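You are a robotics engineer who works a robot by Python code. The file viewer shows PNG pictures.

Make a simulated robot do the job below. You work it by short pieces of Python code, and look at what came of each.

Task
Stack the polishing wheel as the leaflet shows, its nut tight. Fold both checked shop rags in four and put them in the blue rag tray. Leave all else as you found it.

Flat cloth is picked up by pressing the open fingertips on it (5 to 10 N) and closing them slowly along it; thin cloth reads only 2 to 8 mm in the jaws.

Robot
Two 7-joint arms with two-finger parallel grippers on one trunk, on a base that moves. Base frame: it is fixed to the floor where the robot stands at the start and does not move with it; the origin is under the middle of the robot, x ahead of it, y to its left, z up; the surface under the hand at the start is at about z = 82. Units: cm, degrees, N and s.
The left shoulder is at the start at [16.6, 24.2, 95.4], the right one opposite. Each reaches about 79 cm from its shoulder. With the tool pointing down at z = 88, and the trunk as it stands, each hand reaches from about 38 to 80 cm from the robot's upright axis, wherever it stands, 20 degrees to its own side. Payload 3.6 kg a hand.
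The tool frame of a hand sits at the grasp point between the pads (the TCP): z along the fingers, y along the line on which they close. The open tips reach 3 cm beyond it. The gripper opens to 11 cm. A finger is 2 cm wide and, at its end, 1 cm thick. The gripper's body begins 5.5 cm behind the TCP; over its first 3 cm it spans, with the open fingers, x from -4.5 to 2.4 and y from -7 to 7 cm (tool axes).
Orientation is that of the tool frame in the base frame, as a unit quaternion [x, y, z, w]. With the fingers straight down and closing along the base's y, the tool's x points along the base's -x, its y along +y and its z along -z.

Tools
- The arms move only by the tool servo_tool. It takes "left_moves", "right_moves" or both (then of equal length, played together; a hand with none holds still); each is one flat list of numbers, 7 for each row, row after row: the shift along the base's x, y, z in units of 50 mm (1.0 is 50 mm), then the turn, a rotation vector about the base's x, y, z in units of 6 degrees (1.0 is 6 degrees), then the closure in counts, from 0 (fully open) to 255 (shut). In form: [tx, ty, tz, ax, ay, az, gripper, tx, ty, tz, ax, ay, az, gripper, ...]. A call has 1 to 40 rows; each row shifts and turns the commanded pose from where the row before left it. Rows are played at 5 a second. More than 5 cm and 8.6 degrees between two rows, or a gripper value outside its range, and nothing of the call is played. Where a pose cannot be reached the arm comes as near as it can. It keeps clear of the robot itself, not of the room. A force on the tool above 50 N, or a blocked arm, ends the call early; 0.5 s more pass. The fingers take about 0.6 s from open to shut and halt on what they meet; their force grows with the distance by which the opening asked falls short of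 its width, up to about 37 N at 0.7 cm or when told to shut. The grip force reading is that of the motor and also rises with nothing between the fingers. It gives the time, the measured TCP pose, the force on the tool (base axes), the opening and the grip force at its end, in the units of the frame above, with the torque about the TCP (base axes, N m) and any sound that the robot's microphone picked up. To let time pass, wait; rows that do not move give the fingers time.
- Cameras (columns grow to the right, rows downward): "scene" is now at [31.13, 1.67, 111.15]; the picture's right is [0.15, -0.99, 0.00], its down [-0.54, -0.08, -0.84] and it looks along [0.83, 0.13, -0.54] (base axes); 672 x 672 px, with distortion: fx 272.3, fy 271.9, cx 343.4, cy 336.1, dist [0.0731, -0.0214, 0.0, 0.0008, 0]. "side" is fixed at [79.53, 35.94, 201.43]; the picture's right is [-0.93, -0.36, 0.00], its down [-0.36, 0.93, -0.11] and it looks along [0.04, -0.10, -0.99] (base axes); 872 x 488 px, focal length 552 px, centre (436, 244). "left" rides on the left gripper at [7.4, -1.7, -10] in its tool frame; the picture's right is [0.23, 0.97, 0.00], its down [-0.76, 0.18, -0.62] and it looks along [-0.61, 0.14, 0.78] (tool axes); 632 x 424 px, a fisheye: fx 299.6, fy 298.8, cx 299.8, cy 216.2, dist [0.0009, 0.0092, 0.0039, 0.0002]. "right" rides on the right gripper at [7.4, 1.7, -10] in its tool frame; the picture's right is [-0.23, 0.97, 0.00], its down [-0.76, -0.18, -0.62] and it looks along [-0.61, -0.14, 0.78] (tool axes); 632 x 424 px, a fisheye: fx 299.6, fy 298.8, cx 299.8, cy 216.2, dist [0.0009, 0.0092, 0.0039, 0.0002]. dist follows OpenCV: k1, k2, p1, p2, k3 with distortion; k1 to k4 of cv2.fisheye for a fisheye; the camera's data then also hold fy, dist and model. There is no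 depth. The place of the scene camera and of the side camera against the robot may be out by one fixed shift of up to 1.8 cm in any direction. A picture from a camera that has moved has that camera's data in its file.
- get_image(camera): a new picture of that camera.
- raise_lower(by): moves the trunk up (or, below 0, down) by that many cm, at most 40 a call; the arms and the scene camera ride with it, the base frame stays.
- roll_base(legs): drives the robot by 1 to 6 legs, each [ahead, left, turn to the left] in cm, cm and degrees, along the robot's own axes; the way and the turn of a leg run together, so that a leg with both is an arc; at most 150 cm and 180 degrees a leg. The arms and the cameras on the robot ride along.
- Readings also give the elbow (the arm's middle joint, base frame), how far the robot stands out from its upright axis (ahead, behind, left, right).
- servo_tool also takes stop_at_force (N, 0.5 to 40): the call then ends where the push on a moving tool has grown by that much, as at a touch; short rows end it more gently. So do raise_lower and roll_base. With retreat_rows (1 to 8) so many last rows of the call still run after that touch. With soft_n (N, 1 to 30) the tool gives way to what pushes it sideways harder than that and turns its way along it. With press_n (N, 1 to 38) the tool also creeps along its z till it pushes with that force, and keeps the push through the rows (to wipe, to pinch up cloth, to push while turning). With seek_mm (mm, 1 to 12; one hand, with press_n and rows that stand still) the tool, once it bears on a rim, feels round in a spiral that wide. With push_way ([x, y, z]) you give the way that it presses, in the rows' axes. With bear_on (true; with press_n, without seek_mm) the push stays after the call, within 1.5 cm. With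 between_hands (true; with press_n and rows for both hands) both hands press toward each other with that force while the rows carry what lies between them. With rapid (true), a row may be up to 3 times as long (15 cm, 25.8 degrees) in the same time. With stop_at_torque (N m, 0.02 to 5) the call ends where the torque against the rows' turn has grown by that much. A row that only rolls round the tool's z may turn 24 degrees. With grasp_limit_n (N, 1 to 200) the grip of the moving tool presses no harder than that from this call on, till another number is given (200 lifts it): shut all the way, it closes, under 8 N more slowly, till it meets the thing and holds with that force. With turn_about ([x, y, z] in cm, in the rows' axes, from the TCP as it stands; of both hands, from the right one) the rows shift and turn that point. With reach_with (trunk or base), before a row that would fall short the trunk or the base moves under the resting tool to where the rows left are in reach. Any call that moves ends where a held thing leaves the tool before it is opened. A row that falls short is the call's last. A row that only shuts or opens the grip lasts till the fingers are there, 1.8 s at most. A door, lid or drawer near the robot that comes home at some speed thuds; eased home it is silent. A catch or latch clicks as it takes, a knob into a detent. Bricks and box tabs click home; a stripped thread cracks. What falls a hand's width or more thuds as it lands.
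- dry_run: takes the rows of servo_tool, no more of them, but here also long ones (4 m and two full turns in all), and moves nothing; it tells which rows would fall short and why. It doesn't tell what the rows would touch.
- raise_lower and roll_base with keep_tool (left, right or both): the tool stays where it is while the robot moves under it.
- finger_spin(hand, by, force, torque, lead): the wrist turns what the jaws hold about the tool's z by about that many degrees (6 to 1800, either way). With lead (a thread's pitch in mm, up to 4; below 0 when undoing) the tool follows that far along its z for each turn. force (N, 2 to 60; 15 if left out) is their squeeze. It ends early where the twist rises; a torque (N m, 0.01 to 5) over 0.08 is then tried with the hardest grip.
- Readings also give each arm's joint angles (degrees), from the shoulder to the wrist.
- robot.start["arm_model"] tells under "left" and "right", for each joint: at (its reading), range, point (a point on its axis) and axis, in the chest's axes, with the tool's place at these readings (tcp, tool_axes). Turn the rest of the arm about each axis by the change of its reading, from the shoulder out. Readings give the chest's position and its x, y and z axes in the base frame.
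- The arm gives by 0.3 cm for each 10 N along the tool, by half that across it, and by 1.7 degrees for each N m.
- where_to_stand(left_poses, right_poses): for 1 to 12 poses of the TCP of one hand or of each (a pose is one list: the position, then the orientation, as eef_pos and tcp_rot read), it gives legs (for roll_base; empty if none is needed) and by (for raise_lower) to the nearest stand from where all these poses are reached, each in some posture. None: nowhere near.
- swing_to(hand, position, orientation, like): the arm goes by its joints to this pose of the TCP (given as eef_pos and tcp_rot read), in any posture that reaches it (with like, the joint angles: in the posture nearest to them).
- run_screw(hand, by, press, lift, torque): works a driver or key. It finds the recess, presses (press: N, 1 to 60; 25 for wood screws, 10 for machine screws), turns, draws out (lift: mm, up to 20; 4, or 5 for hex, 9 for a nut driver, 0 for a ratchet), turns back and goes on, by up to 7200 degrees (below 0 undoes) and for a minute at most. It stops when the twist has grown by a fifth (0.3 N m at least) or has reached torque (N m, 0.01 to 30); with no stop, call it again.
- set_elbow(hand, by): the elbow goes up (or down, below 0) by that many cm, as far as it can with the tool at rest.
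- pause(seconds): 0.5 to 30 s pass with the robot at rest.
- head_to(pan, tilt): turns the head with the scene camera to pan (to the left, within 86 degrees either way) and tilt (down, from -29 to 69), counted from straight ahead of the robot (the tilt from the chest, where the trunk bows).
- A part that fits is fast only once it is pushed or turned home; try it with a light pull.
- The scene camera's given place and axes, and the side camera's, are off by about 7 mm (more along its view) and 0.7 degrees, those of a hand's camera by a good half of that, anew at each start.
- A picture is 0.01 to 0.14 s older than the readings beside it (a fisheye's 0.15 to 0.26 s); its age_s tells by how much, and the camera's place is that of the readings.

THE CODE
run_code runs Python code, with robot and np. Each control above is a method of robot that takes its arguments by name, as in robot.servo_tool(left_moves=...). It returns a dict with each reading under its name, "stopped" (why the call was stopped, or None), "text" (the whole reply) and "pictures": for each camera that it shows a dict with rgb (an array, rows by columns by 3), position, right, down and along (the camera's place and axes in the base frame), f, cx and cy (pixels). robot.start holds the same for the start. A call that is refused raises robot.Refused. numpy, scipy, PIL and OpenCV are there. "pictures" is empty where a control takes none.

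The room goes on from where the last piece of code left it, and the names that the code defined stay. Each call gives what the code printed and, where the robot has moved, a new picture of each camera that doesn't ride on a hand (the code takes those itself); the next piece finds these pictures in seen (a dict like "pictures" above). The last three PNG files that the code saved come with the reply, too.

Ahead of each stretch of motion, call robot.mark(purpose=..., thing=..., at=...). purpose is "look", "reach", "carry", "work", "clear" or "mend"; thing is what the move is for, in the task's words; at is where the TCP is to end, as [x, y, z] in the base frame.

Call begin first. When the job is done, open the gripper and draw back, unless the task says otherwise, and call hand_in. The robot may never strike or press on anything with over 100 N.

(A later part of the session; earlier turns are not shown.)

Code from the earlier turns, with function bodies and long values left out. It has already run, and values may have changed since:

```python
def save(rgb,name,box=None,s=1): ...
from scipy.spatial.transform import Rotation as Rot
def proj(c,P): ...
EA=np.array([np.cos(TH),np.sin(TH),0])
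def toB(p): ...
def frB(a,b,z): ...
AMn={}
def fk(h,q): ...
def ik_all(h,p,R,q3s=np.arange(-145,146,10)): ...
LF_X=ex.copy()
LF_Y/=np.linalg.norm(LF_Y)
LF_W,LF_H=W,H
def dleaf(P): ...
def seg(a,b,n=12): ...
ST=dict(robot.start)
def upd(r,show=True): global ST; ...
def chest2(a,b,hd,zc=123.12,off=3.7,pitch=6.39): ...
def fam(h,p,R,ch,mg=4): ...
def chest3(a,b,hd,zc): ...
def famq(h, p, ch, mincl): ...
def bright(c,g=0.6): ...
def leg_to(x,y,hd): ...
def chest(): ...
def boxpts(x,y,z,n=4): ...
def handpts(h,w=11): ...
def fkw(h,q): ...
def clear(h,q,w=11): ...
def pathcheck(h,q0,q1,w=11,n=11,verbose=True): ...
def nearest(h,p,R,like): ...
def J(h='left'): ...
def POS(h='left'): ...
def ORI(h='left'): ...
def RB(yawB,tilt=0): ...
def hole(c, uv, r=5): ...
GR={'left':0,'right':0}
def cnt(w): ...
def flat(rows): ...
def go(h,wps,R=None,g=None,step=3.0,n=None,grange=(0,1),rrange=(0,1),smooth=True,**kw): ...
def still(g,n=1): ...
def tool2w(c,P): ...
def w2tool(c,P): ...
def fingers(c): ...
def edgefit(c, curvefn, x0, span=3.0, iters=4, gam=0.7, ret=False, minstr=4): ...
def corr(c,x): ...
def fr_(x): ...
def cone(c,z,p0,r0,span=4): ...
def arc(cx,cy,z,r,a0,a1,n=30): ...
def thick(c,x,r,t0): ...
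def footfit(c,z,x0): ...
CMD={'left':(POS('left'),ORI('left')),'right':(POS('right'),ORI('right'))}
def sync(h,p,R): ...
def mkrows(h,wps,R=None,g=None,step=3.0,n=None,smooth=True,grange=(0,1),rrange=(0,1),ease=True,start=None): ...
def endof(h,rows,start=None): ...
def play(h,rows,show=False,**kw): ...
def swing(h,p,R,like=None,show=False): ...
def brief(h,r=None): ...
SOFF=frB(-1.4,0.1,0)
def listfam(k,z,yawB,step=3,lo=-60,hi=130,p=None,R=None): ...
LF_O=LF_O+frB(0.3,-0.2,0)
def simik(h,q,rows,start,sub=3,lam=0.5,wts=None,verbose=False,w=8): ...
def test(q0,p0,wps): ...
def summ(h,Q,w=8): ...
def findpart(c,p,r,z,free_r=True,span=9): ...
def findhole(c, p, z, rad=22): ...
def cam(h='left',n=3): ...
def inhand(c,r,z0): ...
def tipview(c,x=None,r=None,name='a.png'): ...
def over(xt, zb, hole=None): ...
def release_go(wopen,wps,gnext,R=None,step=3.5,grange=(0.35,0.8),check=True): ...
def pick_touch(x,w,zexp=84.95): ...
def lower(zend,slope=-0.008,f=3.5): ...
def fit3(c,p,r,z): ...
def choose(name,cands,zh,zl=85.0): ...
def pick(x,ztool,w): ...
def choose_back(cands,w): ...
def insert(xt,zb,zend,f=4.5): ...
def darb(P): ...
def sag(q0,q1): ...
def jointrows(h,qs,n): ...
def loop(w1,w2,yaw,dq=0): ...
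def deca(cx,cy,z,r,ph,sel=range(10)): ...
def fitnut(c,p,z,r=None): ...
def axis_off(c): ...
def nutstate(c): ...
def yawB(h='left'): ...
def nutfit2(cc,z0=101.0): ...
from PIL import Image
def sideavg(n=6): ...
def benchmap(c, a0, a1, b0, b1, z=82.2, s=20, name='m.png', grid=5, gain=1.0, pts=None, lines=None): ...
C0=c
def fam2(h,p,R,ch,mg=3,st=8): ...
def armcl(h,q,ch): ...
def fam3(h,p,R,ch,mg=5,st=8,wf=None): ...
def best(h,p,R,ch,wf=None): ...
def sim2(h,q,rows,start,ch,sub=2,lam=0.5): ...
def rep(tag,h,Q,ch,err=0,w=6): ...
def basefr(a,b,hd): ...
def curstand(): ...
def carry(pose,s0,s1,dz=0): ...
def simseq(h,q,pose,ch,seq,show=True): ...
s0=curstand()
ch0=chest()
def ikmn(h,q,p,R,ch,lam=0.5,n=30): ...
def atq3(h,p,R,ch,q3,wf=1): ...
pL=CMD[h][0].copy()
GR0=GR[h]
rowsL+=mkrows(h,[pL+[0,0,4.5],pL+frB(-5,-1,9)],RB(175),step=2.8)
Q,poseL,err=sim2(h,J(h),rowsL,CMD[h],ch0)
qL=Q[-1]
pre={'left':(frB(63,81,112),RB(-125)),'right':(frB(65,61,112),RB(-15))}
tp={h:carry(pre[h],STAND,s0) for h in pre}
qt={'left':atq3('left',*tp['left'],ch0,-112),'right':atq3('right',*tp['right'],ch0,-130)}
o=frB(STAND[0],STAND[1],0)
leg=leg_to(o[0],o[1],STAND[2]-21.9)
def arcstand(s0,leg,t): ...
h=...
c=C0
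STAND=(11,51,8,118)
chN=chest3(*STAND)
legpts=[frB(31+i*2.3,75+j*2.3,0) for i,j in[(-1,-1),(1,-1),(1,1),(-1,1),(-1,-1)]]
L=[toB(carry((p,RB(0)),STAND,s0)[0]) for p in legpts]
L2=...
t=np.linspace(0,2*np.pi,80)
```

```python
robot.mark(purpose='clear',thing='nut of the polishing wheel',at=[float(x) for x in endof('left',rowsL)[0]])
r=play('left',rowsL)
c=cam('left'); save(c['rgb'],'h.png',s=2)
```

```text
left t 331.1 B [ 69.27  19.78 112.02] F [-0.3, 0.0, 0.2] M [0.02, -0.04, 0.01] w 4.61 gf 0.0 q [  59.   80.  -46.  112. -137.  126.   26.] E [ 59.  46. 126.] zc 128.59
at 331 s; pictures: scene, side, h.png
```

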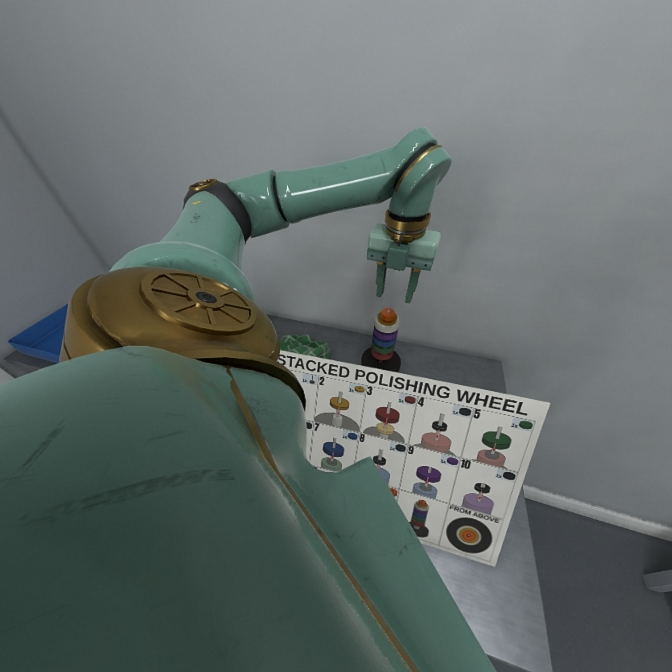

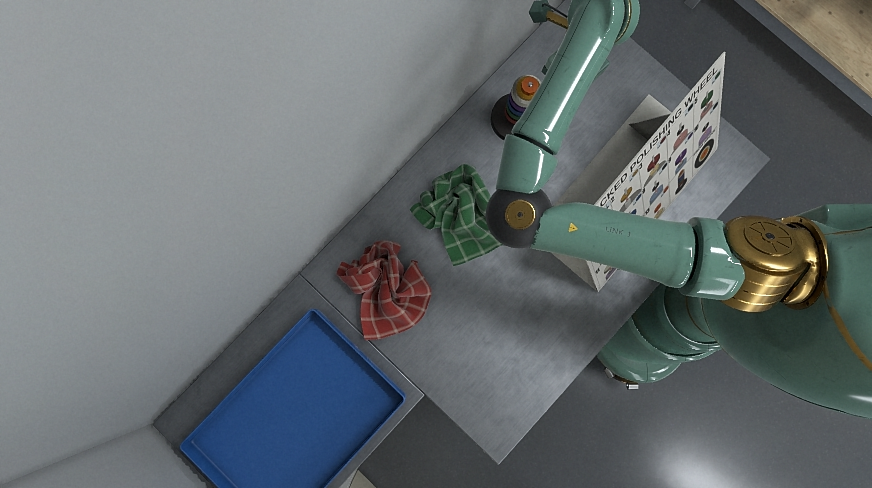

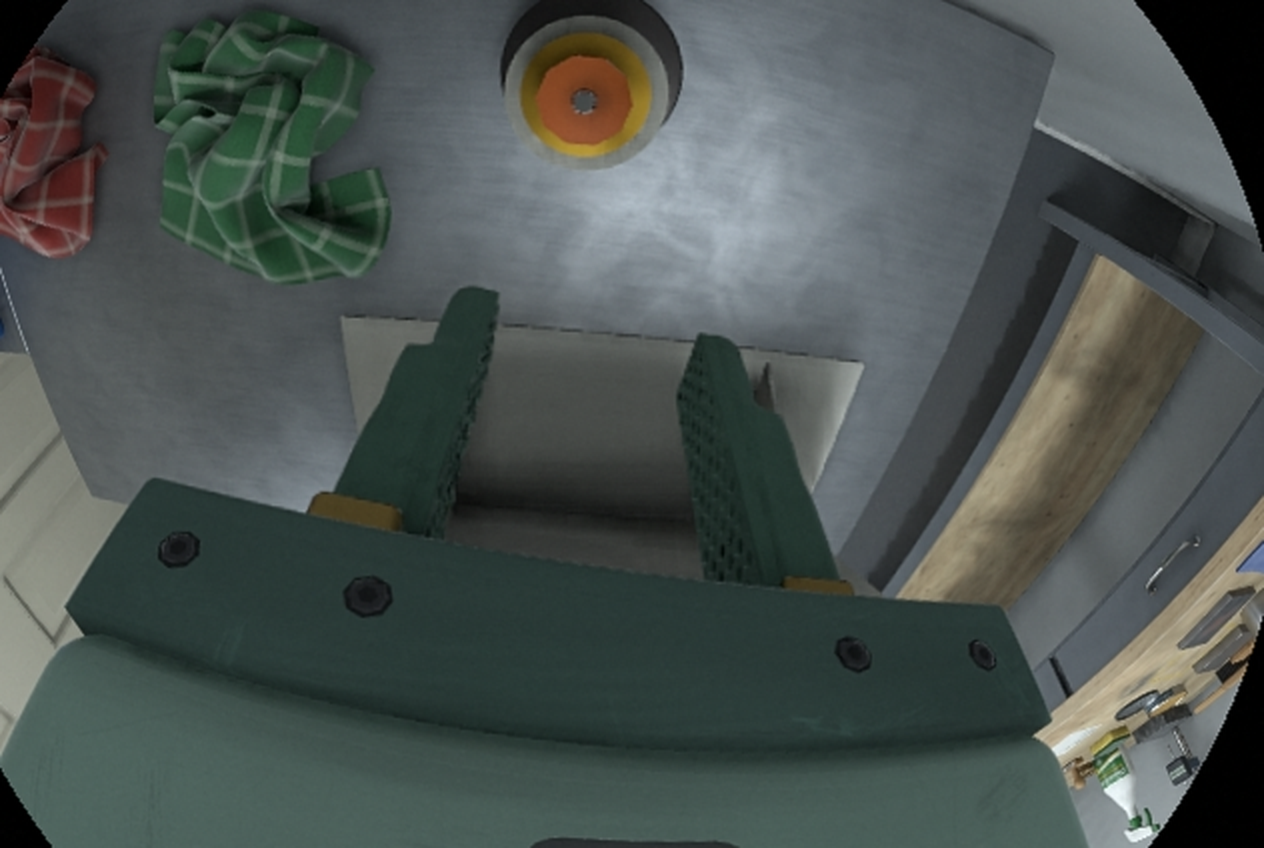

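```python
camG0=c
s0=curstand(); ch0=chest()
pre={'left':(frB(63,81,112),RB(-125)),'right':(frB(65,61,112),RB(-15))}
tp={h:carry(pre[h],STAND,s0) for h in pre}
qt={'left':atq3('left',*tp['left'],ch0,-112),'right':atq3('right',*tp['right'],ch0,-130)}
rep('swing','left',np.linspace(J('left'),qt['left'],15),ch0)
robot.mark(purpose='reach',thing='red checked shop rag',at=[float(x) for x in frB(63,81,101)])
swing('left',*tp['left'],like=qt['left'])
swing('right',*tp['right'],like=qt['right'])
print(ST['chest position'],ST['robot x, y, heading'],ST['stands out'])
def leg_between(s0,s1):
    th=np.radians(s1[2]-s0[2]); d=Rot.from_euler('z',-np.radians(s0[2])-th/2).apply([s1[0]-s0[0],s1[1]-s0[1],0])/np.sinc(th/2/np.pi)
    return [round(float(d[0]),1),round(float(d[1]),1),round(float(s1[2]-s0[2]),1)]
mid=(9.5,34.5,-19); legs=[leg_between(curstand(),mid),leg_between(mid,STAND)]; print(legs)
s=curstand()
for lg in legs:
    for t in(0.25,0.5,0.75,1):
        s1=arcstand(s,lg,t); ch=chest2(*s1,128.5,2.55,4.2); print(np.round(s1,1))
        for h in qt: rep('  roll',h,J(h)[None],ch,w=11 if h=='right' else 5)
    s=s1
```

```text
swing      l q [ 110.   32. -112.   75. -103.   97.   57.] E [ 61.  21. 135.] mg 27(j5) arm 12.1 hand 12.4 wall 5.1 arb 7.0 err 0.00
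left t 333.3 B [ 66.78  -6.95 112.01] F [-0.1, 0.1, 0.4] M [-0.01, -0.01, -0.01] w 4.61 gf 0.1 q [ 109.   33. -111.   75. -104.   97.   56.] E [ 62.  21. 135.] zc 128.65
right t 335.4 B [ 51.78 -20.28 112.02] F [0.4, 0.5, -0.1] M [-0.08, 0.05, 0.0] w 11.02 gf 0.1 q [ 113.  -11. -129.   48.  -73.   90. -138.] E [ 23. -18. 136.] zc 128.46
[18.39, 9.41, 128.46] [17.68, 11.88, -68.0] [62.0, 29.0, 46.0, 30.0]
[[-11.3, 13.0, 27.1], [-0.1, 16.7, 27.0]]
[ 12.1  21.9 -39.3]
  roll     l q [ 110.   33. -111.   75. -104.   98.   56.] E [ 61.  32. 135.] mg 36(j3) arm 18.2 hand 16.6 wall 5.6 arb 13.9 err 0.00
  roll     r q [ 113.  -11. -129.   48.  -73.   90. -138.] E [ 28. -12. 137.] mg 12(j2) arm 18.4 hand 8.4 wall 21.4 arb 28.4 err 0.00
[ 11.7  26.2 -32.6]
  roll     l q [ 110.   33. -111.   75. -104.   98.   56.] E [ 59.  42. 135.] mg 36(j3) arm 19.2 hand 17.9 wall 4.4 arb 8.4 err 0.00
  roll     r q [ 113.  -11. -129.   48.  -73.   90. -138.] E [ 31.  -5. 137.] mg 12(j2) arm 18.3 hand 1.9 wall 18.5 arb 19.0 err 0.00
[ 10.8  30.4 -25.8]
  roll     l q [ 110.   33. -111.   75. -104.   98.   56.] E [ 56.  52. 135.] mg 36(j3) arm 22.7 hand 18.0 wall 4.8 arb 8.2 err 0.00
  roll     r q [ 113.  -11. -129.   48.  -73.   90. -138.] E [ 34.   1. 137.] mg 12(j2) arm 19.2 hand 4.4 wall 16.7 arb 12.1 err 0.00
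[  9.5  34.5 -19. ]
  roll     l q [ 110.   33. -111.   75. -104.   98.   56.] E [ 52.  61. 135.] mg 36(j3) arm 23.9 hand 16.8 wall 6.6 arb 14.6 err 0.00
  roll     r q [ 113.  -11. -129.   48.  -73.   90. -138.] E [ 36.   8. 137.] mg 12(j2) arm 19.6 hand 6.0 wall 16.3 arb 10.4 err 0.00
[ 10.6  38.5 -12.2]
  roll     l q [ 110.   33. -111.   75. -104.   98.   56.] E [ 50.  70. 135.] mg 36(j3) arm 26.2 hand 20.3 wall 6.9 arb 23.8 err 0.00
  roll     r q [ 113.  -11. -129.   48.  -73.   90. -138.] E [ 40.  16. 137.] mg 12(j2) arm 21.0 hand 9.3 wall 14.3 arb 13.6 err 0.00
[11.2 42.6 -5.5]
  roll     l q [ 110.   33. -111.   75. -104.   98.   56.] E [ 46.  78. 135.] mg 36(j3) arm 31.0 hand 26.1 wall 8.6 arb 34.3 err 0.00
  roll     r q [ 113.  -11. -129.   48.  -73.   90. -138.] E [ 43.  24. 137.] mg 12(j2) arm 22.0 hand 11.5 wall 13.6 arb 16.8 err 0.00
[11.3 46.8  1.2]
  roll     l q [ 110.   33. -111.   75. -104.   98.   56.] E [ 42.  86. 135.] mg 36(j3) arm 37.4 hand 33.4 wall 11.7 arb 44.8 err 0.00
  roll     r q [ 113.  -11. -129.   48.  -73.   90. -138.] E [ 45.  32. 137.] mg 12(j2) arm 23.2 hand 14.2 wall 14.2 arb 24.2 err 0.00
[11. 51.  8.]
  roll     l q [ 110.   33. -111.   75. -104.   98.   56.] E [ 37.  94. 135.] mg 36(j3) arm 44.9 hand 41.6 wall 15.2 arb 55.1 err 0.00
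  roll     r q [ 113.  -11. -129.   48.  -73.   90. -138.] E [ 46.  40. 137.] mg 12(j2) arm 22.7 hand 20.9 wall 15.5 arb 33.6 err 0.00
at 335 s; pictures: scene, side
```

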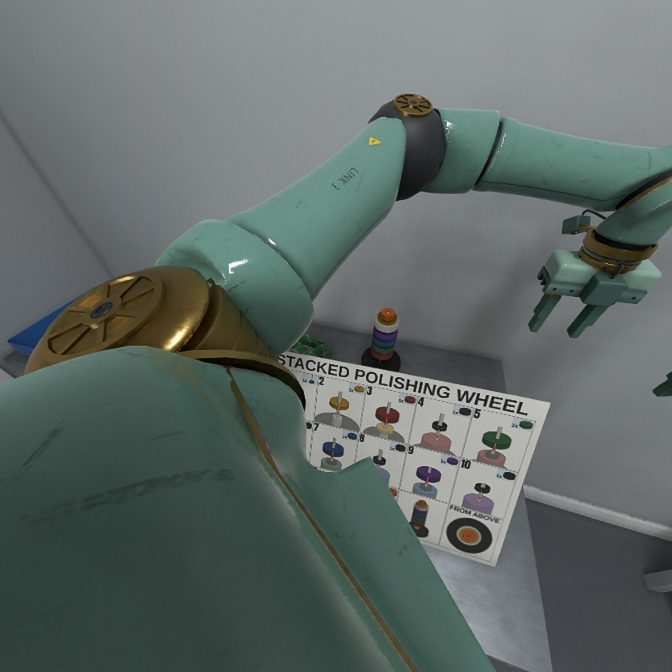

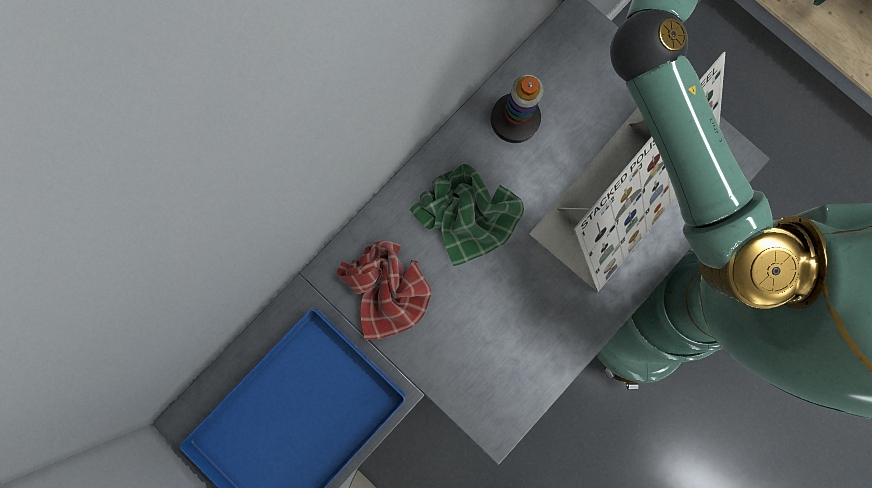

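```python
def handw(h,q,ch,w):
    p,R,pts,ax=fk(h,q); return (handpts(h,w)@R.T+p)@ch[1].T+ch[0]
res=[]
for a in(10,11,11.7):
  for b in(22,25,28,31):
    for hd in(-28,-22,-16,-10):
        mid=(a,b,hd); legs=[leg_between(curstand(),mid),leg_between(mid,STAND)]; s=curstand(); hl=99;wl=99;am=0
        for lg in legs:
            for t in np.linspace(0,1,13):
                s1=arcstand(s,lg,t); ch=chest2(*s1,128.5,2.55,4.2); am=max(am,s1[0])
                hl=min(hl,dleaf(handw('right',J('right'),ch,11)).min()); wl=min(wl,85.2-(handw('left',J('left'),ch,5)@EA).max())
            s=s1
        res.append((round(hl,1),round(wl,1),round(am,1),mid))
for x in sorted([x for x in res if x[2]<12.7],reverse=True)[:10]: print(x)
```

```text
(np.float64(5.5), np.float64(3.4), np.float64(12.6), (11.7, 22, -10))
(np.float64(5.2), np.float64(3.9), np.float64(12.1), (11, 22, -10))
(np.float64(5.0), np.float64(3.2), np.float64(12.4), (11.7, 25, -10))
(np.float64(4.9), np.float64(4.0), np.float64(12.6), (11, 22, -16))
(np.float64(4.7), np.float64(4.4), np.float64(12.0), (10, 22, -10))
(np.float64(4.6), np.float64(3.6), np.float64(12.2), (11, 25, -10))
(np.float64(4.6), np.float64(3.4), np.float64(12.4), (11, 28, -10))
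(np.float64(4.2), np.float64(4.6), np.float64(12.1), (10, 22, -16))
(np.float64(4.2), np.float64(4.1), np.float64(12.0), (10, 25, -10))
(np.float64(4.2), np.float64(3.8), np.float64(12.4), (11, 25, -16))
at 335 s; pictures: none, as the robot has not moved
```

```python
mid=(11,22,-12); legs=[leg_between(curstand(),mid),leg_between(mid,STAND)]; print(legs)
robot.mark(purpose='reach',thing='red checked shop rag',at=[float(x) for x in frB(63,81,101)])
r=upd(robot.roll_base(legs=legs),False); print(r['stopped'],np.round(curstand(),1))
for h in('left','right'): CMD[h]=(POS(h),ORI(h)); brief(h,r)
r=upd(robot.head_to(pan=8,tilt=48),False)
```

```text
[[-3.0, 3.4, 34.1], [-1.0, 29.1, 20.0]]
None [11.  50.9  7. ]
left t 339.8 B [ 63.78  80.54 112.  ] F [-0.3, 0.0, 0.5] M [0.01, -0.03, 0.01] w 4.61 gf 0.0 q [ 110.   33. -111.   75. -104.   98.   56.] E [ 38.  93. 135.] zc 128.45
right t 339.8 B [ 65.53  60.53 111.94] F [0.0, 0.8, 0.0] M [-0.11, -0.01, -0.01] w 11.02 gf 0.1 q [ 113.  -11. -129.   48.  -73.   90. -138.] E [ 47.  39. 137.] zc 128.45
at 341 s; pictures: scene, side
```

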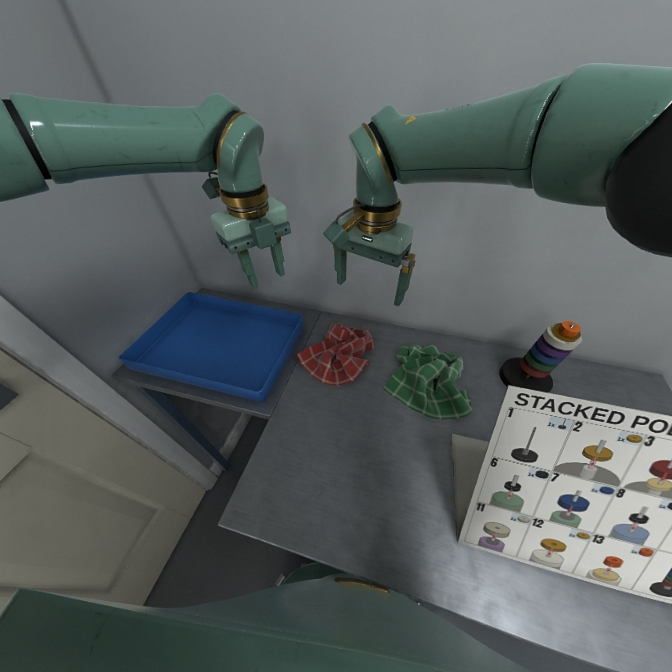

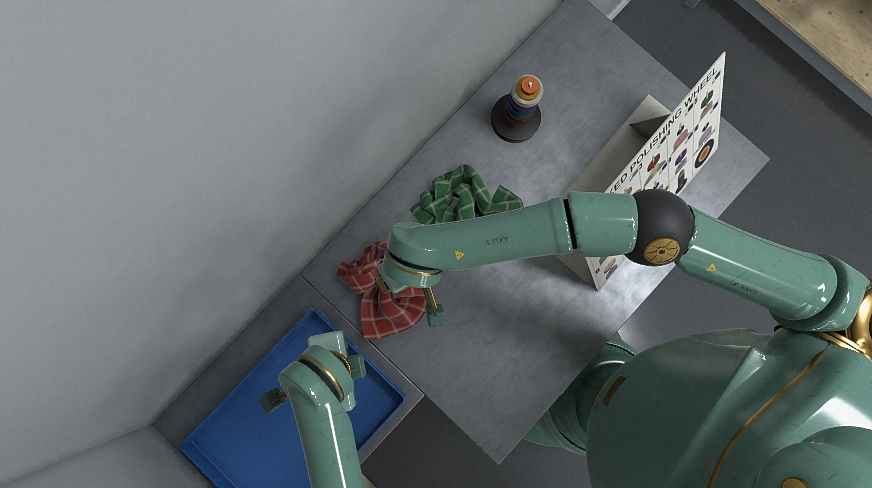

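```python
cL1=cam('left'); cR1=cam('right'); cS1=seen['scene']
robot.mark(purpose='reach',thing='red checked shop rag',at=[float(x) for x in POS('right')-[0,0,10.5]])
r=upd(robot.raise_lower(by=-10.5),False)
for h in('left','right'): CMD[h]=(POS(h),ORI(h)); brief(h,r)
print(ST['chest position'],ST['chest axes'])
import time; time.sleep(0.3)
cL2=cam('left'); cR2=cam('right')
save(cL2['rgb'],'hl.png',s=2); save(cR2['rgb'],'hr.png',s=2)
```

```text
left t 343.3 B [ 63.72  80.48 101.71] F [-0.3, -0.3, 0.5] M [0.04, -0.02, 0.0] w 4.61 gf 0.0 q [ 111.   38. -104.   85. -112.  102.   60.] E [ 39.  96. 123.] zc 118.0
right t 343.3 B [ 65.44  60.4  101.61] F [-0.1, 0.8, 0.0] M [-0.11, -0.01, -0.01] w 11.02 gf 0.0 q [ 116.   -4. -116.   61.  -88.   91. -127.] E [ 51.  36. 126.] zc 118.0
[34.67, 41.67, 118.0] [[0.9543, -0.2565, -0.1534], [0.2596, 0.9657, 0.0], [0.1481, -0.0398, 0.9882]]
at 343 s; pictures: scene, side, hl.png, hr.png
```

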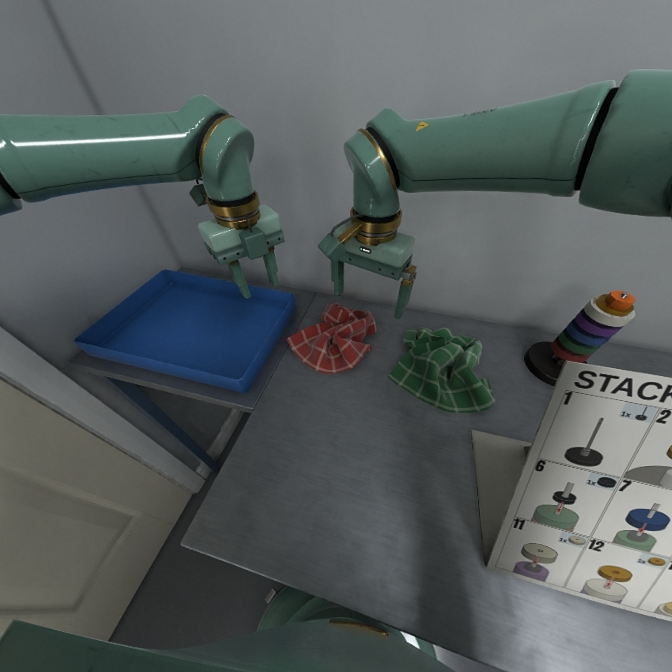

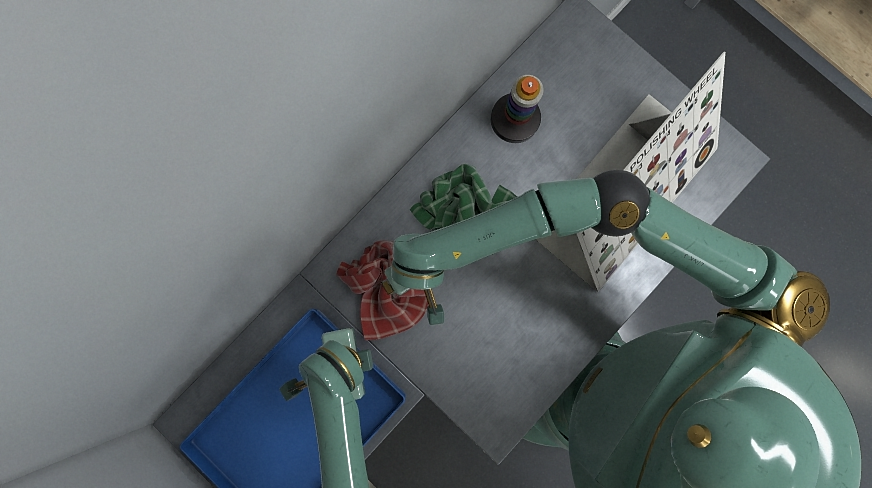

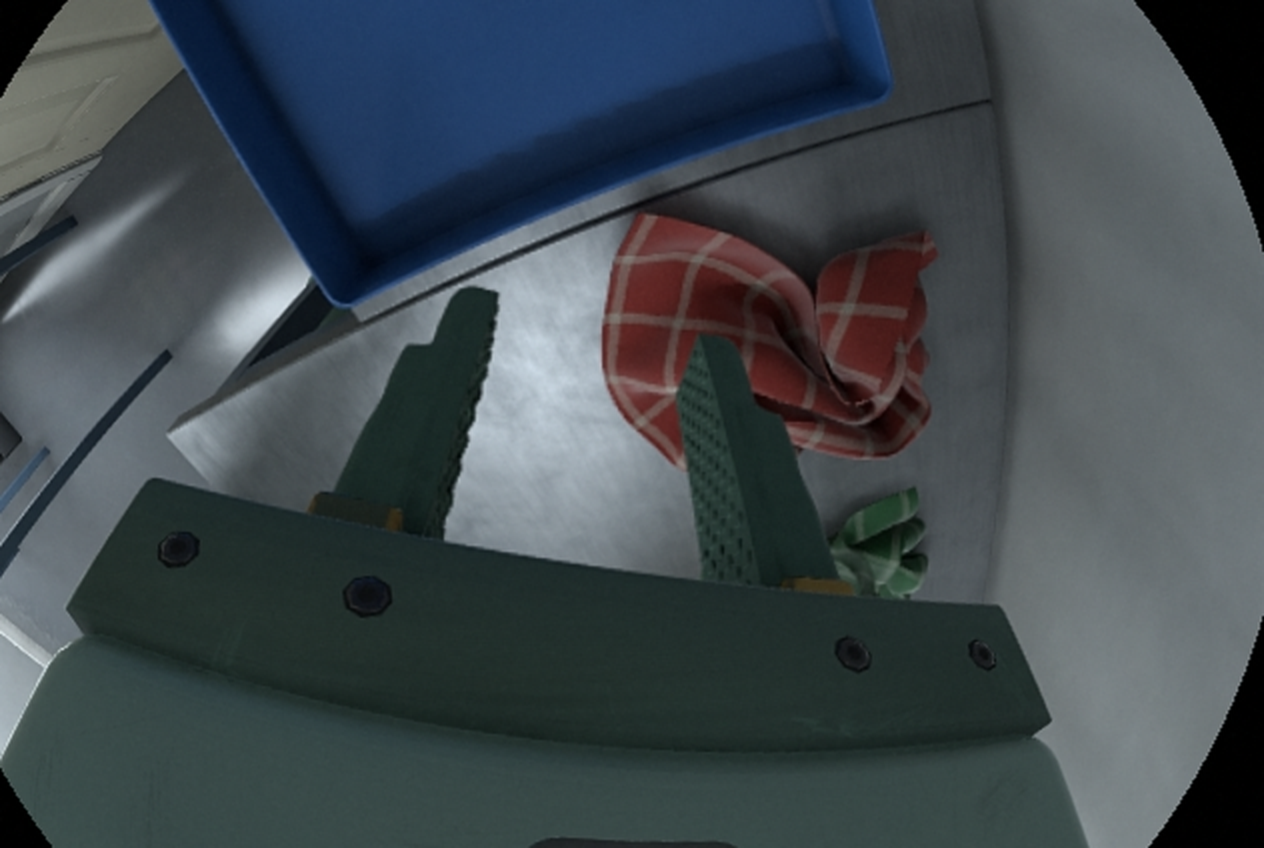

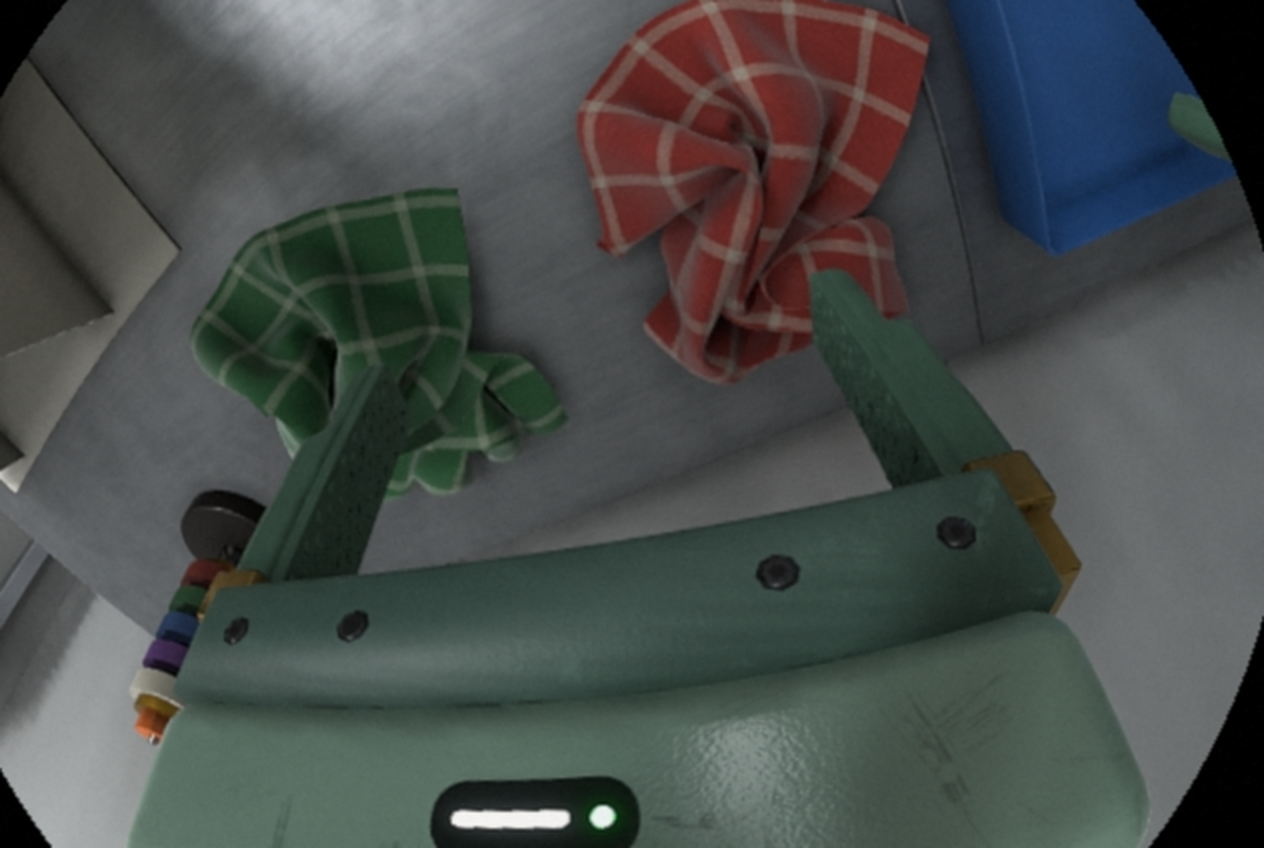

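```python
def u8(c): 
    c=dict(c); c['rgb']=np.asarray(c['rgb']).clip(0,255).astype(np.uint8); return c
ims=[benchmap(u8(k),56,82,55,82,z=82.2,s=24,gain=1.4,name=None) for k in(C0,cR2,cL2,cR1)]
Image.fromarray(np.vstack([np.hstack(ims[:2]),np.hstack(ims[2:])])).save('m.png')
```

```text
at 343 s; pictures: m.png
```

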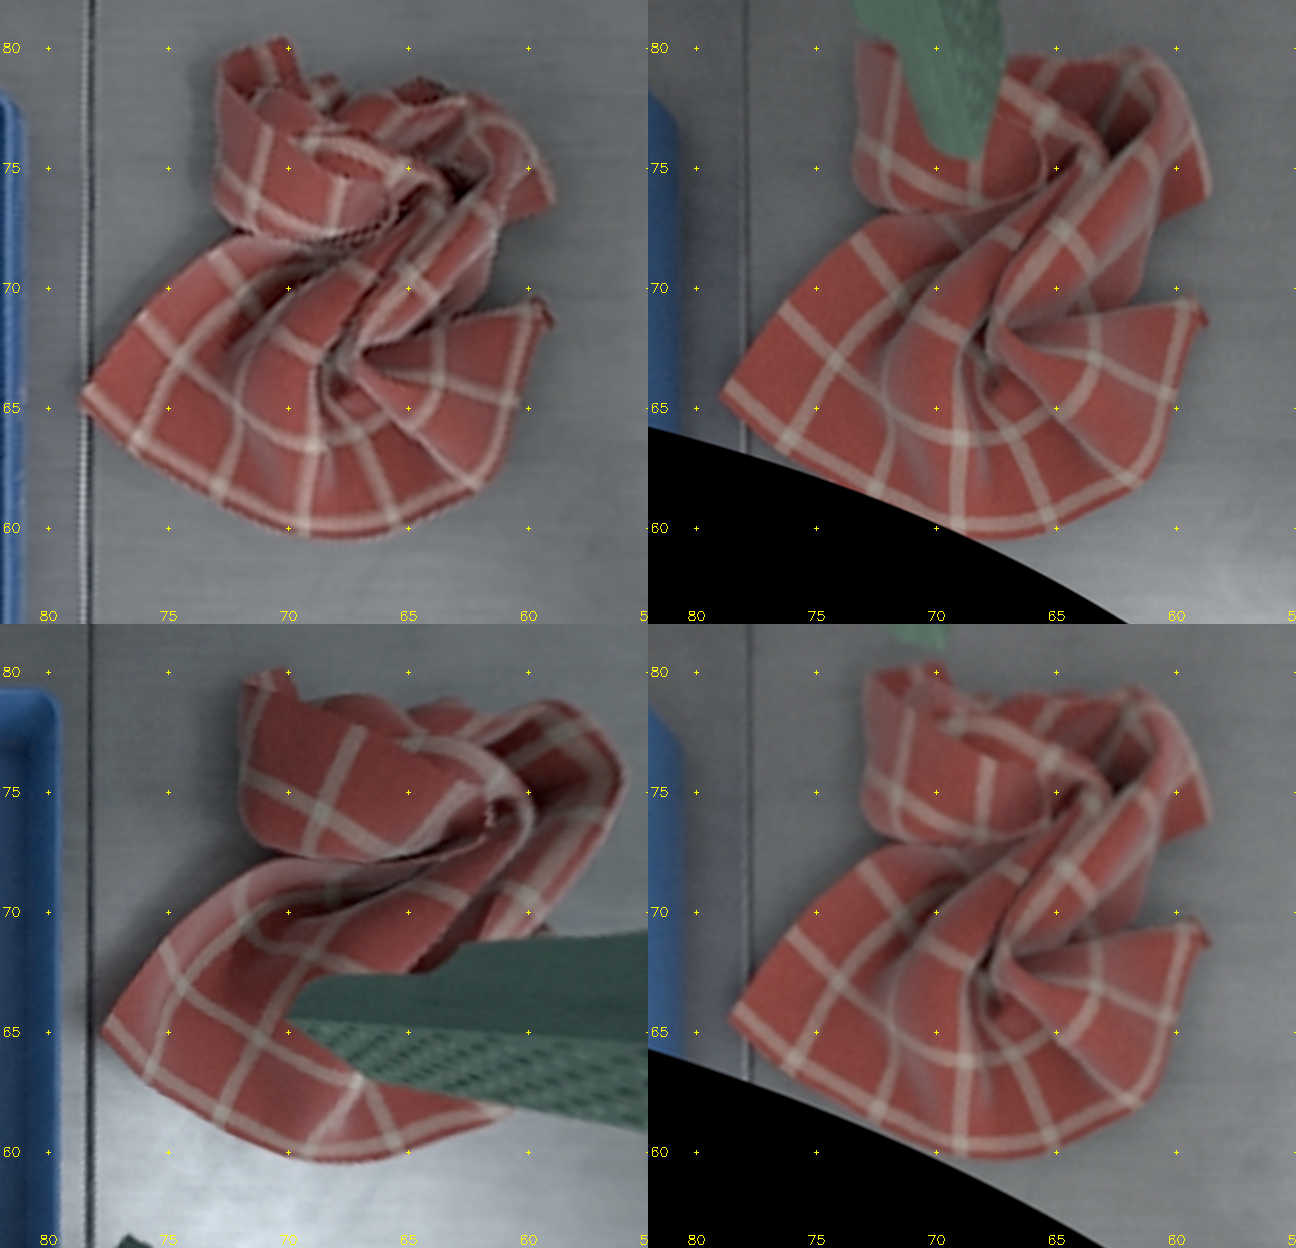

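```python
ch=chest()
for q3 in(None,-124,-130):
    q=J('right') if q3 is None else atq3('right',*CMD['right'],ch,q3)
    print(q3,q.round(0),toB(ch[1]@fk('right',q)[2][3]+ch[0]).round(1))
    q,pose=simseq('right',q,CMD['right'],ch,[('grasp',[(67.1,62.5,85)],RB(0)),('aside',[(63,57,93)],RB(-50)),('lift',[(52,51,110)],RB(-90)),('hang',[(40,51,110)],RB(-90)),('half',[(53,51,97)],RB(-90)),('end',[(42,51,85)],RB(-90))])
q,pose=simseq('left',J('left'),CMD['left'],ch,[('grasp',[(65.3,74.8,85)],RB(-125)),('lift',[(52,75,110)],RB(-90)),('hang',[(40,75,110)],RB(-90)),('half',[(53,75,97)],RB(-90)),('end',[(42,75,85)],RB(-90))])
# leaflet's top-left corner as the cameras see it now
cs=seen['scene']; cs2=dict(seen['side']); cs2['position']=np.array(cs2['position'])+SOFF
print(toB(LF_O),toB(LF_O+LF_H*LF_Y),toB(LF_O+LF_H*LF_Y+LF_W*LF_X),toB(LF_O+LF_W*LF_X))
print(proj(cs,[LF_O+LF_H*LF_Y,LF_O+LF_H*LF_Y+LF_W*LF_X,LF_O,LF_O+LF_W*LF_X]))
```

```text
None [ 116.   -4. -116.   61.  -88.   91. -127.] [ 50.5  36.  125.9]
grasp      r q [  93.  -15. -121.   36.  -91.   81. -148.] E [ 49.  42. 113.] mg 8(j2) arm 1.1 hand 19.9 wall 13.7 arb 30.7 err 0.00
aside      r q [ 110.    3. -118.   75.  -93.   79.  -80.] E [ 52.  32. 122.] mg 10(j2) arm 1.3 hand 16.3 wall 13.9 arb 29.8 err 0.00
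lift       r q [ 134.   20. -108.  108.  -86.   91.  -31.] E [ 47.  23. 134.] mg 28(j2) arm 9.2 hand 10.6 wall 15.9 arb 29.8 err 0.00
hang       r q [137.  18. -99. 128. -83.  86.  -7.] E [ 46.  24. 136.] mg 16(j4) arm 18.4 hand 11.3 wall 27.7 arb 32.8 err 0.00
half       r q [ 121.   17. -118.  110.  -97.   76.  -20.] E [ 51.  25. 128.] mg 17(j4) arm 9.1 hand 8.7 wall 25.3 arb 28.2 err 0.00
end        r q [ 107.    8. -126.  123. -122.   67.   15.] E [ 53.  30. 120.] mg 21(j4) arm 0.9 hand 8.8 wall 26.4 arb 28.6 err 0.00
-124 [ 120.   -6. -124.   60.  -77.   86. -129.] [ 49.7  37.  127.5]
grasp      r q [  96.  -17. -129.   35.  -81.   78. -149.] E [ 49.  42. 114.] mg 6(j2) arm 2.1 hand 20.0 wall 13.6 arb 30.7 err 0.00
aside      r q [ 116.   -1. -128.   75.  -79.   71.  -81.] E [ 51.  34. 125.] mg 8(j2) arm 2.5 hand 16.3 wall 13.8 arb 29.8 err 0.00
lift       r q [ 145.   15. -121.  108.  -71.   78.  -34.] E [ 44.  25. 139.] mg 19(j3) arm 11.7 hand 10.7 wall 15.9 arb 29.8 err 0.00
hang       r q [ 152.   14. -112.  128.  -66.   70.  -12.] E [ 41.  25. 142.] mg 16(j4) arm 18.6 hand 11.3 wall 27.6 arb 32.8 err 0.00
half       r q [ 132.    9. -131.  110.  -79.   59.  -20.] E [ 49.  28. 133.] mg 16(j3) arm 9.6 hand 8.7 wall 25.2 arb 28.2 err 0.00
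end        r q [ 121.   -5. -139.  123. -107.   42.   27.] E [ 50.  36. 128.] mg 8(j3) arm 6.2 hand 8.8 wall 26.3 arb 28.6 err 0.00
-130 [ 123.   -8. -130.   60.  -68.   82. -130.] [ 49.   37.9 128.6]
grasp      r q [  97.  -18. -136.   35.  -73.   76. -150.] E [ 49.  43. 115.] mg 5(j2) arm 2.9 hand 20.0 wall 13.6 arb 30.7 err 0.00
aside      r q [ 120.   -4. -135.   75.  -69.   65.  -83.] E [ 50.  36. 127.] mg 7(j2) arm 3.3 hand 16.3 wall 13.8 arb 29.8 err 0.00
lift       r q [ 153.    9. -131.  108.  -57.   69.  -39.] E [ 41.  27. 142.] mg 12(j3) arm 13.0 hand 10.7 wall 15.9 arb 29.8 err 0.00
hang       r q [ 163.    9. -121.  128.  -51.   60.  -20.] E [ 37.  27. 145.] mg 7(j1) arm 18.6 hand 11.3 wall 27.6 arb 32.8 err 0.00
half       r q [ 140.    2. -140.  110.  -62.   48.  -26.] E [ 46.  32. 137.] mg 7(j3) arm 9.6 hand 8.7 wall 25.2 arb 28.2 err 0.00
end        r q [ 131.  -18. -147.  123.  -96.   22.   35.] E [ 46.  42. 131.] mg 0(j3) arm 7.6 hand 8.8 wall 26.3 arb 28.6 err 0.00
grasp      l q [  91.   27. -103.   74. -117.   85.   72.] E [ 43.  91. 113.] mg 44(j3) arm 34.1 hand 35.9 wall 12.7 arb 45.0 err 0.00
lift       l q [ 119.   46.  -93.  113. -111.  116.  112.] E [ 36.  99. 126.] mg 31(j4) arm 32.7 hand 33.0 wall 13.4 arb 45.2 err 0.00
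hang       l q [ 120.   56.  -86.  138. -105.  118.  127.] E [ 31. 102. 125.] mg 6(j4) arm 36.6 hand 33.5 wall 27.7 arb 53.7 err 0.00
half       l q [ 103.   46.  -98.  115. -121.  101.  121.] E [ 37.  99. 119.] mg 7(j4) arm 32.1 hand 32.7 wall 25.2 arb 50.4 err 0.00
end        l q [  87.   53. -108.  132. -141.   90.  140.] E [ 33. 101. 112.] mg 12(j4) arm 31.3 hand 32.7 wall 26.3 arb 50.7 err 0.00
[ 50.21  37.78 108.27] [35.21 37.32 81.6 ] [36.48 -4.33 81.6 ] [ 51.48  -3.87 108.27]
[[   479.67    573.04]
 [-26614.3     617.35]
 [   559.42    366.36]
 [-26614.3     355.17]]
at 343 s; pictures: none, as the robot has not moved
```

```python
def parts(h,q,ch):
    p,R,pts,ax=fk(h,q); pts=pts@ch[1].T+ch[0]
    return np.round([dleaf(seg(pts[1],pts[3],20)).min(),dleaf(pts[3])[0],dleaf(seg(pts[3],pts[4],8)).min(),dleaf(seg(pts[4],pts[5],15)).min()],1)
for tilt in(0,-8,-14):
  R=RB(0,-tilt); tip=frB(67.1,62.5,82); p=tip-3*R.as_matrix()[:,2]
  for q3 in(-121,-129,-136):
    q=atq3('right',p,R,ch,q3); print(tilt,q3,q.round(0),toB(ch[1]@fk('right',q)[2][3]+ch[0]).round(1),parts('right',q,ch))
for tilt in(0,-8,-14):
  R=RB(0,-tilt); tip=frB(64.3,36.5,82); p=tip-3*R.as_matrix()[:,2]
  for q3 in(-121,-129,-136):
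    q=atq3('right',p,R,ch,q3); print('green',tilt,q3,q.round(0),toB(ch[1]@fk('right',q)[2][3]+ch[0]).round(1),parts('right',q,ch))
```

```text
0 -121 [  93.  -15. -121.   35.  -92.   82. -149.] [ 49.1  41.9 113.3] [ 6.6  6.6  6.6 12. ]
0 -129 [  95.  -17. -129.   35.  -81.   79. -149.] [ 48.9  42.4 114.1] [ 7.6  7.6  7.6 12.5]
0 -136 [  97.  -18. -136.   35.  -72.   76. -150.] [ 48.7  42.9 114.8] [ 8.4  8.4  8.4 13.1]
-8 -121 [  97.  -11. -121.   51. -100.   73. -132.] [ 50.3  39.6 115. ] [ 7.   7.   7.  11.3]
-8 -129 [ 100.  -13. -129.   51.  -89.   68. -131.] [ 50.   40.5 116.4] [ 8.6  8.6  8.6 12.2]
-8 -136 [ 102.  -15. -136.   51.  -79.   64. -132.] [ 49.6  41.5 117.5] [ 9.9 10.   9.9 13.1]
-14 -121 [  98.   -9. -121.   59. -109.   70. -121.] [ 50.7  38.7 115.6] [ 7.4  7.4  7.2 10.8]
-14 -129 [ 101.  -12. -129.   59.  -98.   64. -119.] [ 50.3  39.8 117.3] [ 9.2  9.2  9.1 11.9]
-14 -136 [ 105.  -14. -136.   59.  -88.   59. -119.] [ 49.8  41.  118.6] [10.8 10.9 10.6 13. ]
green 0 -121 [ 102.   35. -121.   92. -108.   72. -137.] [ 50.2  15.4 117.9] [9.6 9.6 7.6 7.8]
green 0 -129 [ 107.   32. -129.   92. -100.   65. -135.] [ 50.6  16.6 120. ] [11.7 11.7  9.1  8.9]
green 0 -136 [ 111.   29. -136.   92.  -93.   59. -135.] [ 50.9  18.  121.8] [13.4 13.6 10.4  9.7]
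green -8 -121 [ 102.   38. -121.  100. -120.   69. -125.] [ 49.5  14.  117.8] [9.6 9.6 6.6 6.4]
green -8 -129 [ 108.   35. -129.  100. -114.   62. -122.] [ 50.   15.3 120.1] [11.8 11.8  8.2  7.4]
green -8 -136 [ 112.   31. -136.  100. -108.   56. -119.] [ 50.4  16.8 122. ] [13.7 13.8  9.6  8. ]
green -14 -121 [ 102.   39. -121.  105. -131.   68. -117.] [ 49.1  13.2 117.5] [9.4 9.4 5.6 5.2]
green -14 -129 [ 107.   36. -129.  105. -126.   62. -112.] [ 49.7  14.5 119.8] [11.6 11.6  7.3  6. ]
green -14 -136 [ 112.   33. -136.  105. -121.   55. -108.] [ 50.1  16.  121.8] [13.5 13.6  8.8  6.5]
at 343 s; pictures: none, as the robot has not moved
```

```python
robot.mark(purpose='reach',thing='red checked shop rag, right corner',at=[float(x) for x in frB(67.1,62.5,85)])
r=upd(robot.set_elbow(hand='right',by=2.0),False); brief('right',r); CMD['right']=(POS('right'),ORI('right'))
GR['right']=0
rows=mkrows('right',[frB(67.1,62.5,89.5)],RB(0),g=cnt(3.8),step=2.6,grange=(0,0.8))+still(cnt(3.8),1)
Q,pose,err=sim2('right',J('right'),rows,CMD['right'],chest()); rep('appr','right',Q,chest(),err)
r=play('right',rows); print(parts('right',J('right'),chest()))
cR3=cam('right'); save(cR3['rgb'],'hr.png',s=2)
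def fingerprint(p,R,w):
    M=R.as_matrix(); return [[toB(p+M@np.array([x,s*y,3.])) for x,y in[(-1,w/2),(1,w/2),(1,w/2+1),(-1,w/2+1),(-1,w/2)]] for s in(-1,1)]
_=benchmap(u8(cR3),59,74,55,72,z=82.2,s=45,gain=1.4,grid=2,lines=fingerprint(POS('right'),ORI('right'),3.8))
```

```text
right t 344.1 B [ 65.5   60.38 101.44] F [-0.1, 1.0, -0.2] M [-0.13, -0.02, 0.0] w 11.02 gf 0.1 q [ 120.   -6. -124.   60.  -78.   86. -128.] E [ 50.  37. 127.] zc 118.28
appr       r q [ 102.  -14. -127.   42.  -81.   81. -147.] E [ 50.  41. 118.] mg 9(j2) arm 4.8 hand 20.1 wall 13.6 arb 30.8 err 0.00
right t 345.9 B [67.06 62.56 89.56] F [0.0, 0.7, 0.1] M [-0.1, 0.0, 0.0] w 3.82 gf 0.0 q [ 101.  -13. -122.   44.  -88.   83. -146.] E [ 50.  41. 117.] zc 117.96
[ 9.4  9.4  9.4 13.5]
at 346 s; pictures: scene, side, hr.png, m.png
```

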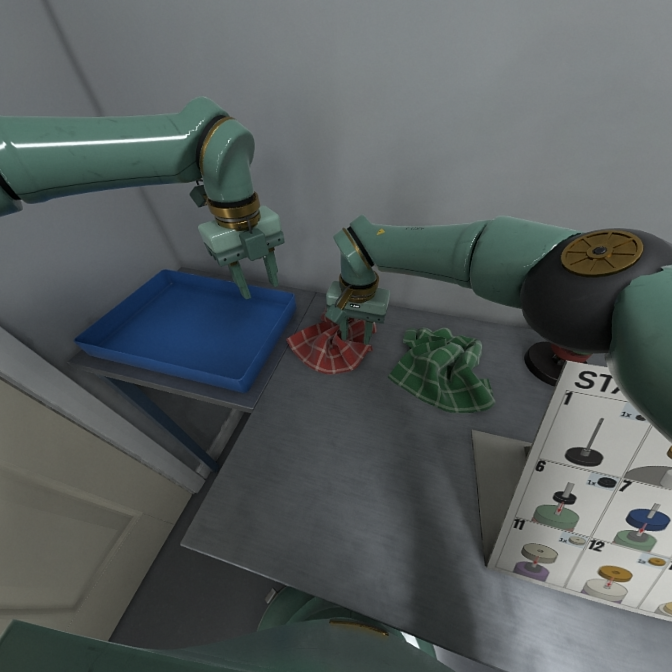

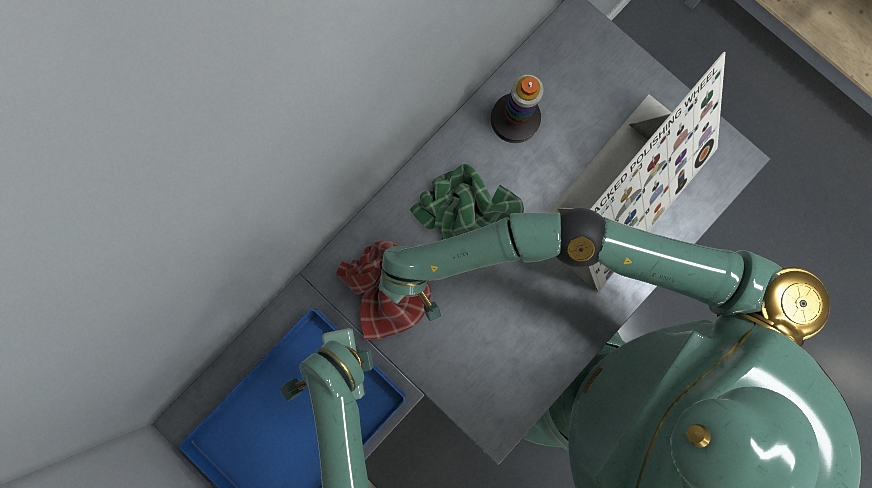

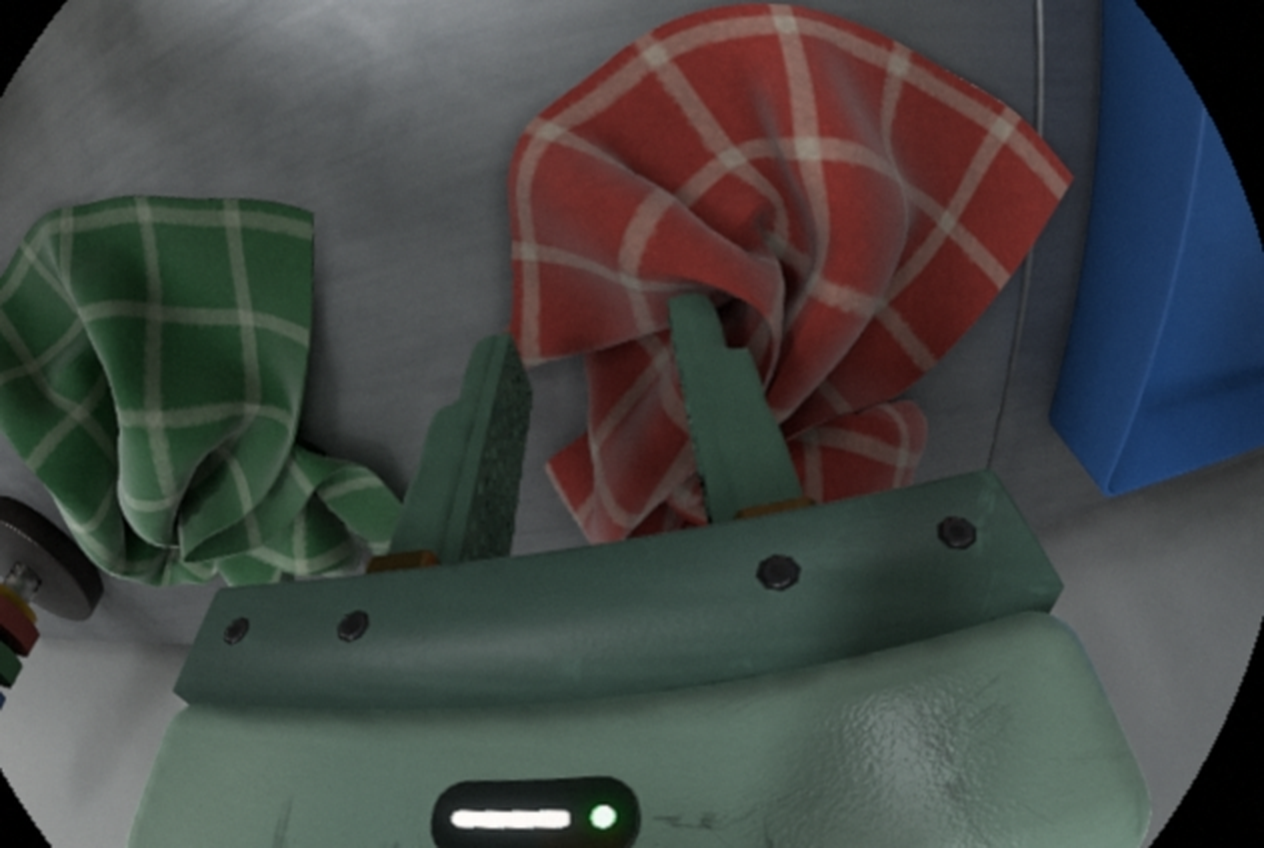

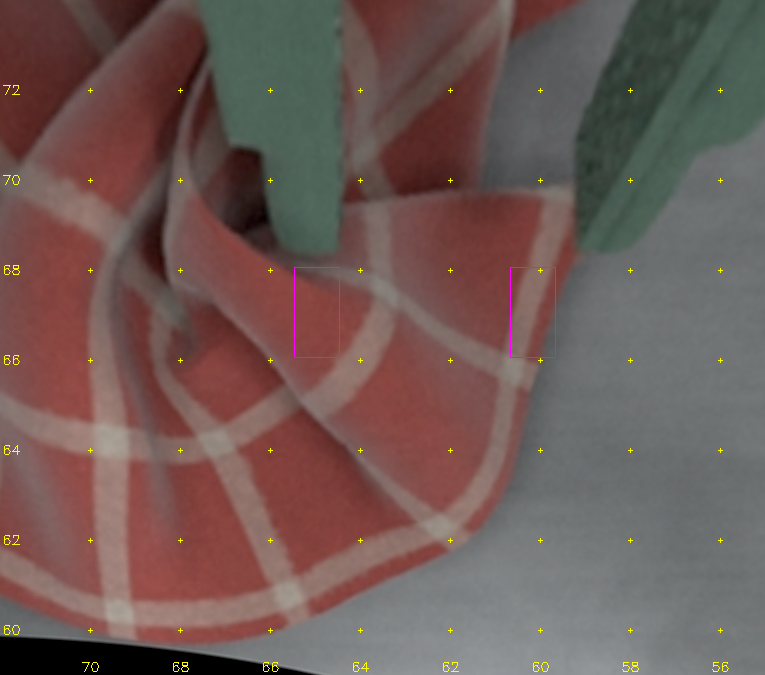

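```python
def pinchrows(w,pre=4,st=0.55):
    rows=still(cnt(w),pre); x=w
    while x-st>1.0: x-=st; rows+=still(cnt(x),1)
    return rows+still(cnt(0.5),1)+still(255,3)
w=3.4
rows=mkrows('right',[frB(67.35,62.3,85.7)],RB(0),g=cnt(w),step=1.5,grange=(0,0.3))
r=play('right',rows); print(parts('right',J('right'),chest()))
robot.mark(purpose='work',thing='pinch the red rag at its right corner',at=[float(x) for x in frB(67.35,62.3,85)])
r=play('right',pinchrows(w),press_n=6)
cR4=cam('right'); save(cR4['rgb'],'hr.png',s=2)
```

```text
right t 347.2 B [67.31 62.39 85.68] F [-0.1, 0.9, 0.3] M [-0.12, -0.02, 0.0] w 3.38 gf 0.0 q [  95.  -15. -123.   37.  -89.   81. -148.] E [ 49.  42. 114.] zc 117.96
[ 7.1  7.1  7.1 12.3]
right t 351.0 B [67.38 62.35 85.41] F [0.2, 0.8, 5.9] M [-0.1, -0.02, 0.0] w 0.18 gf 36.9 q [  95.  -15. -123.   37.  -89.   80. -148.] E [ 49.  42. 114.] zc 117.96
at 351 s; pictures: scene, side, hr.png
```

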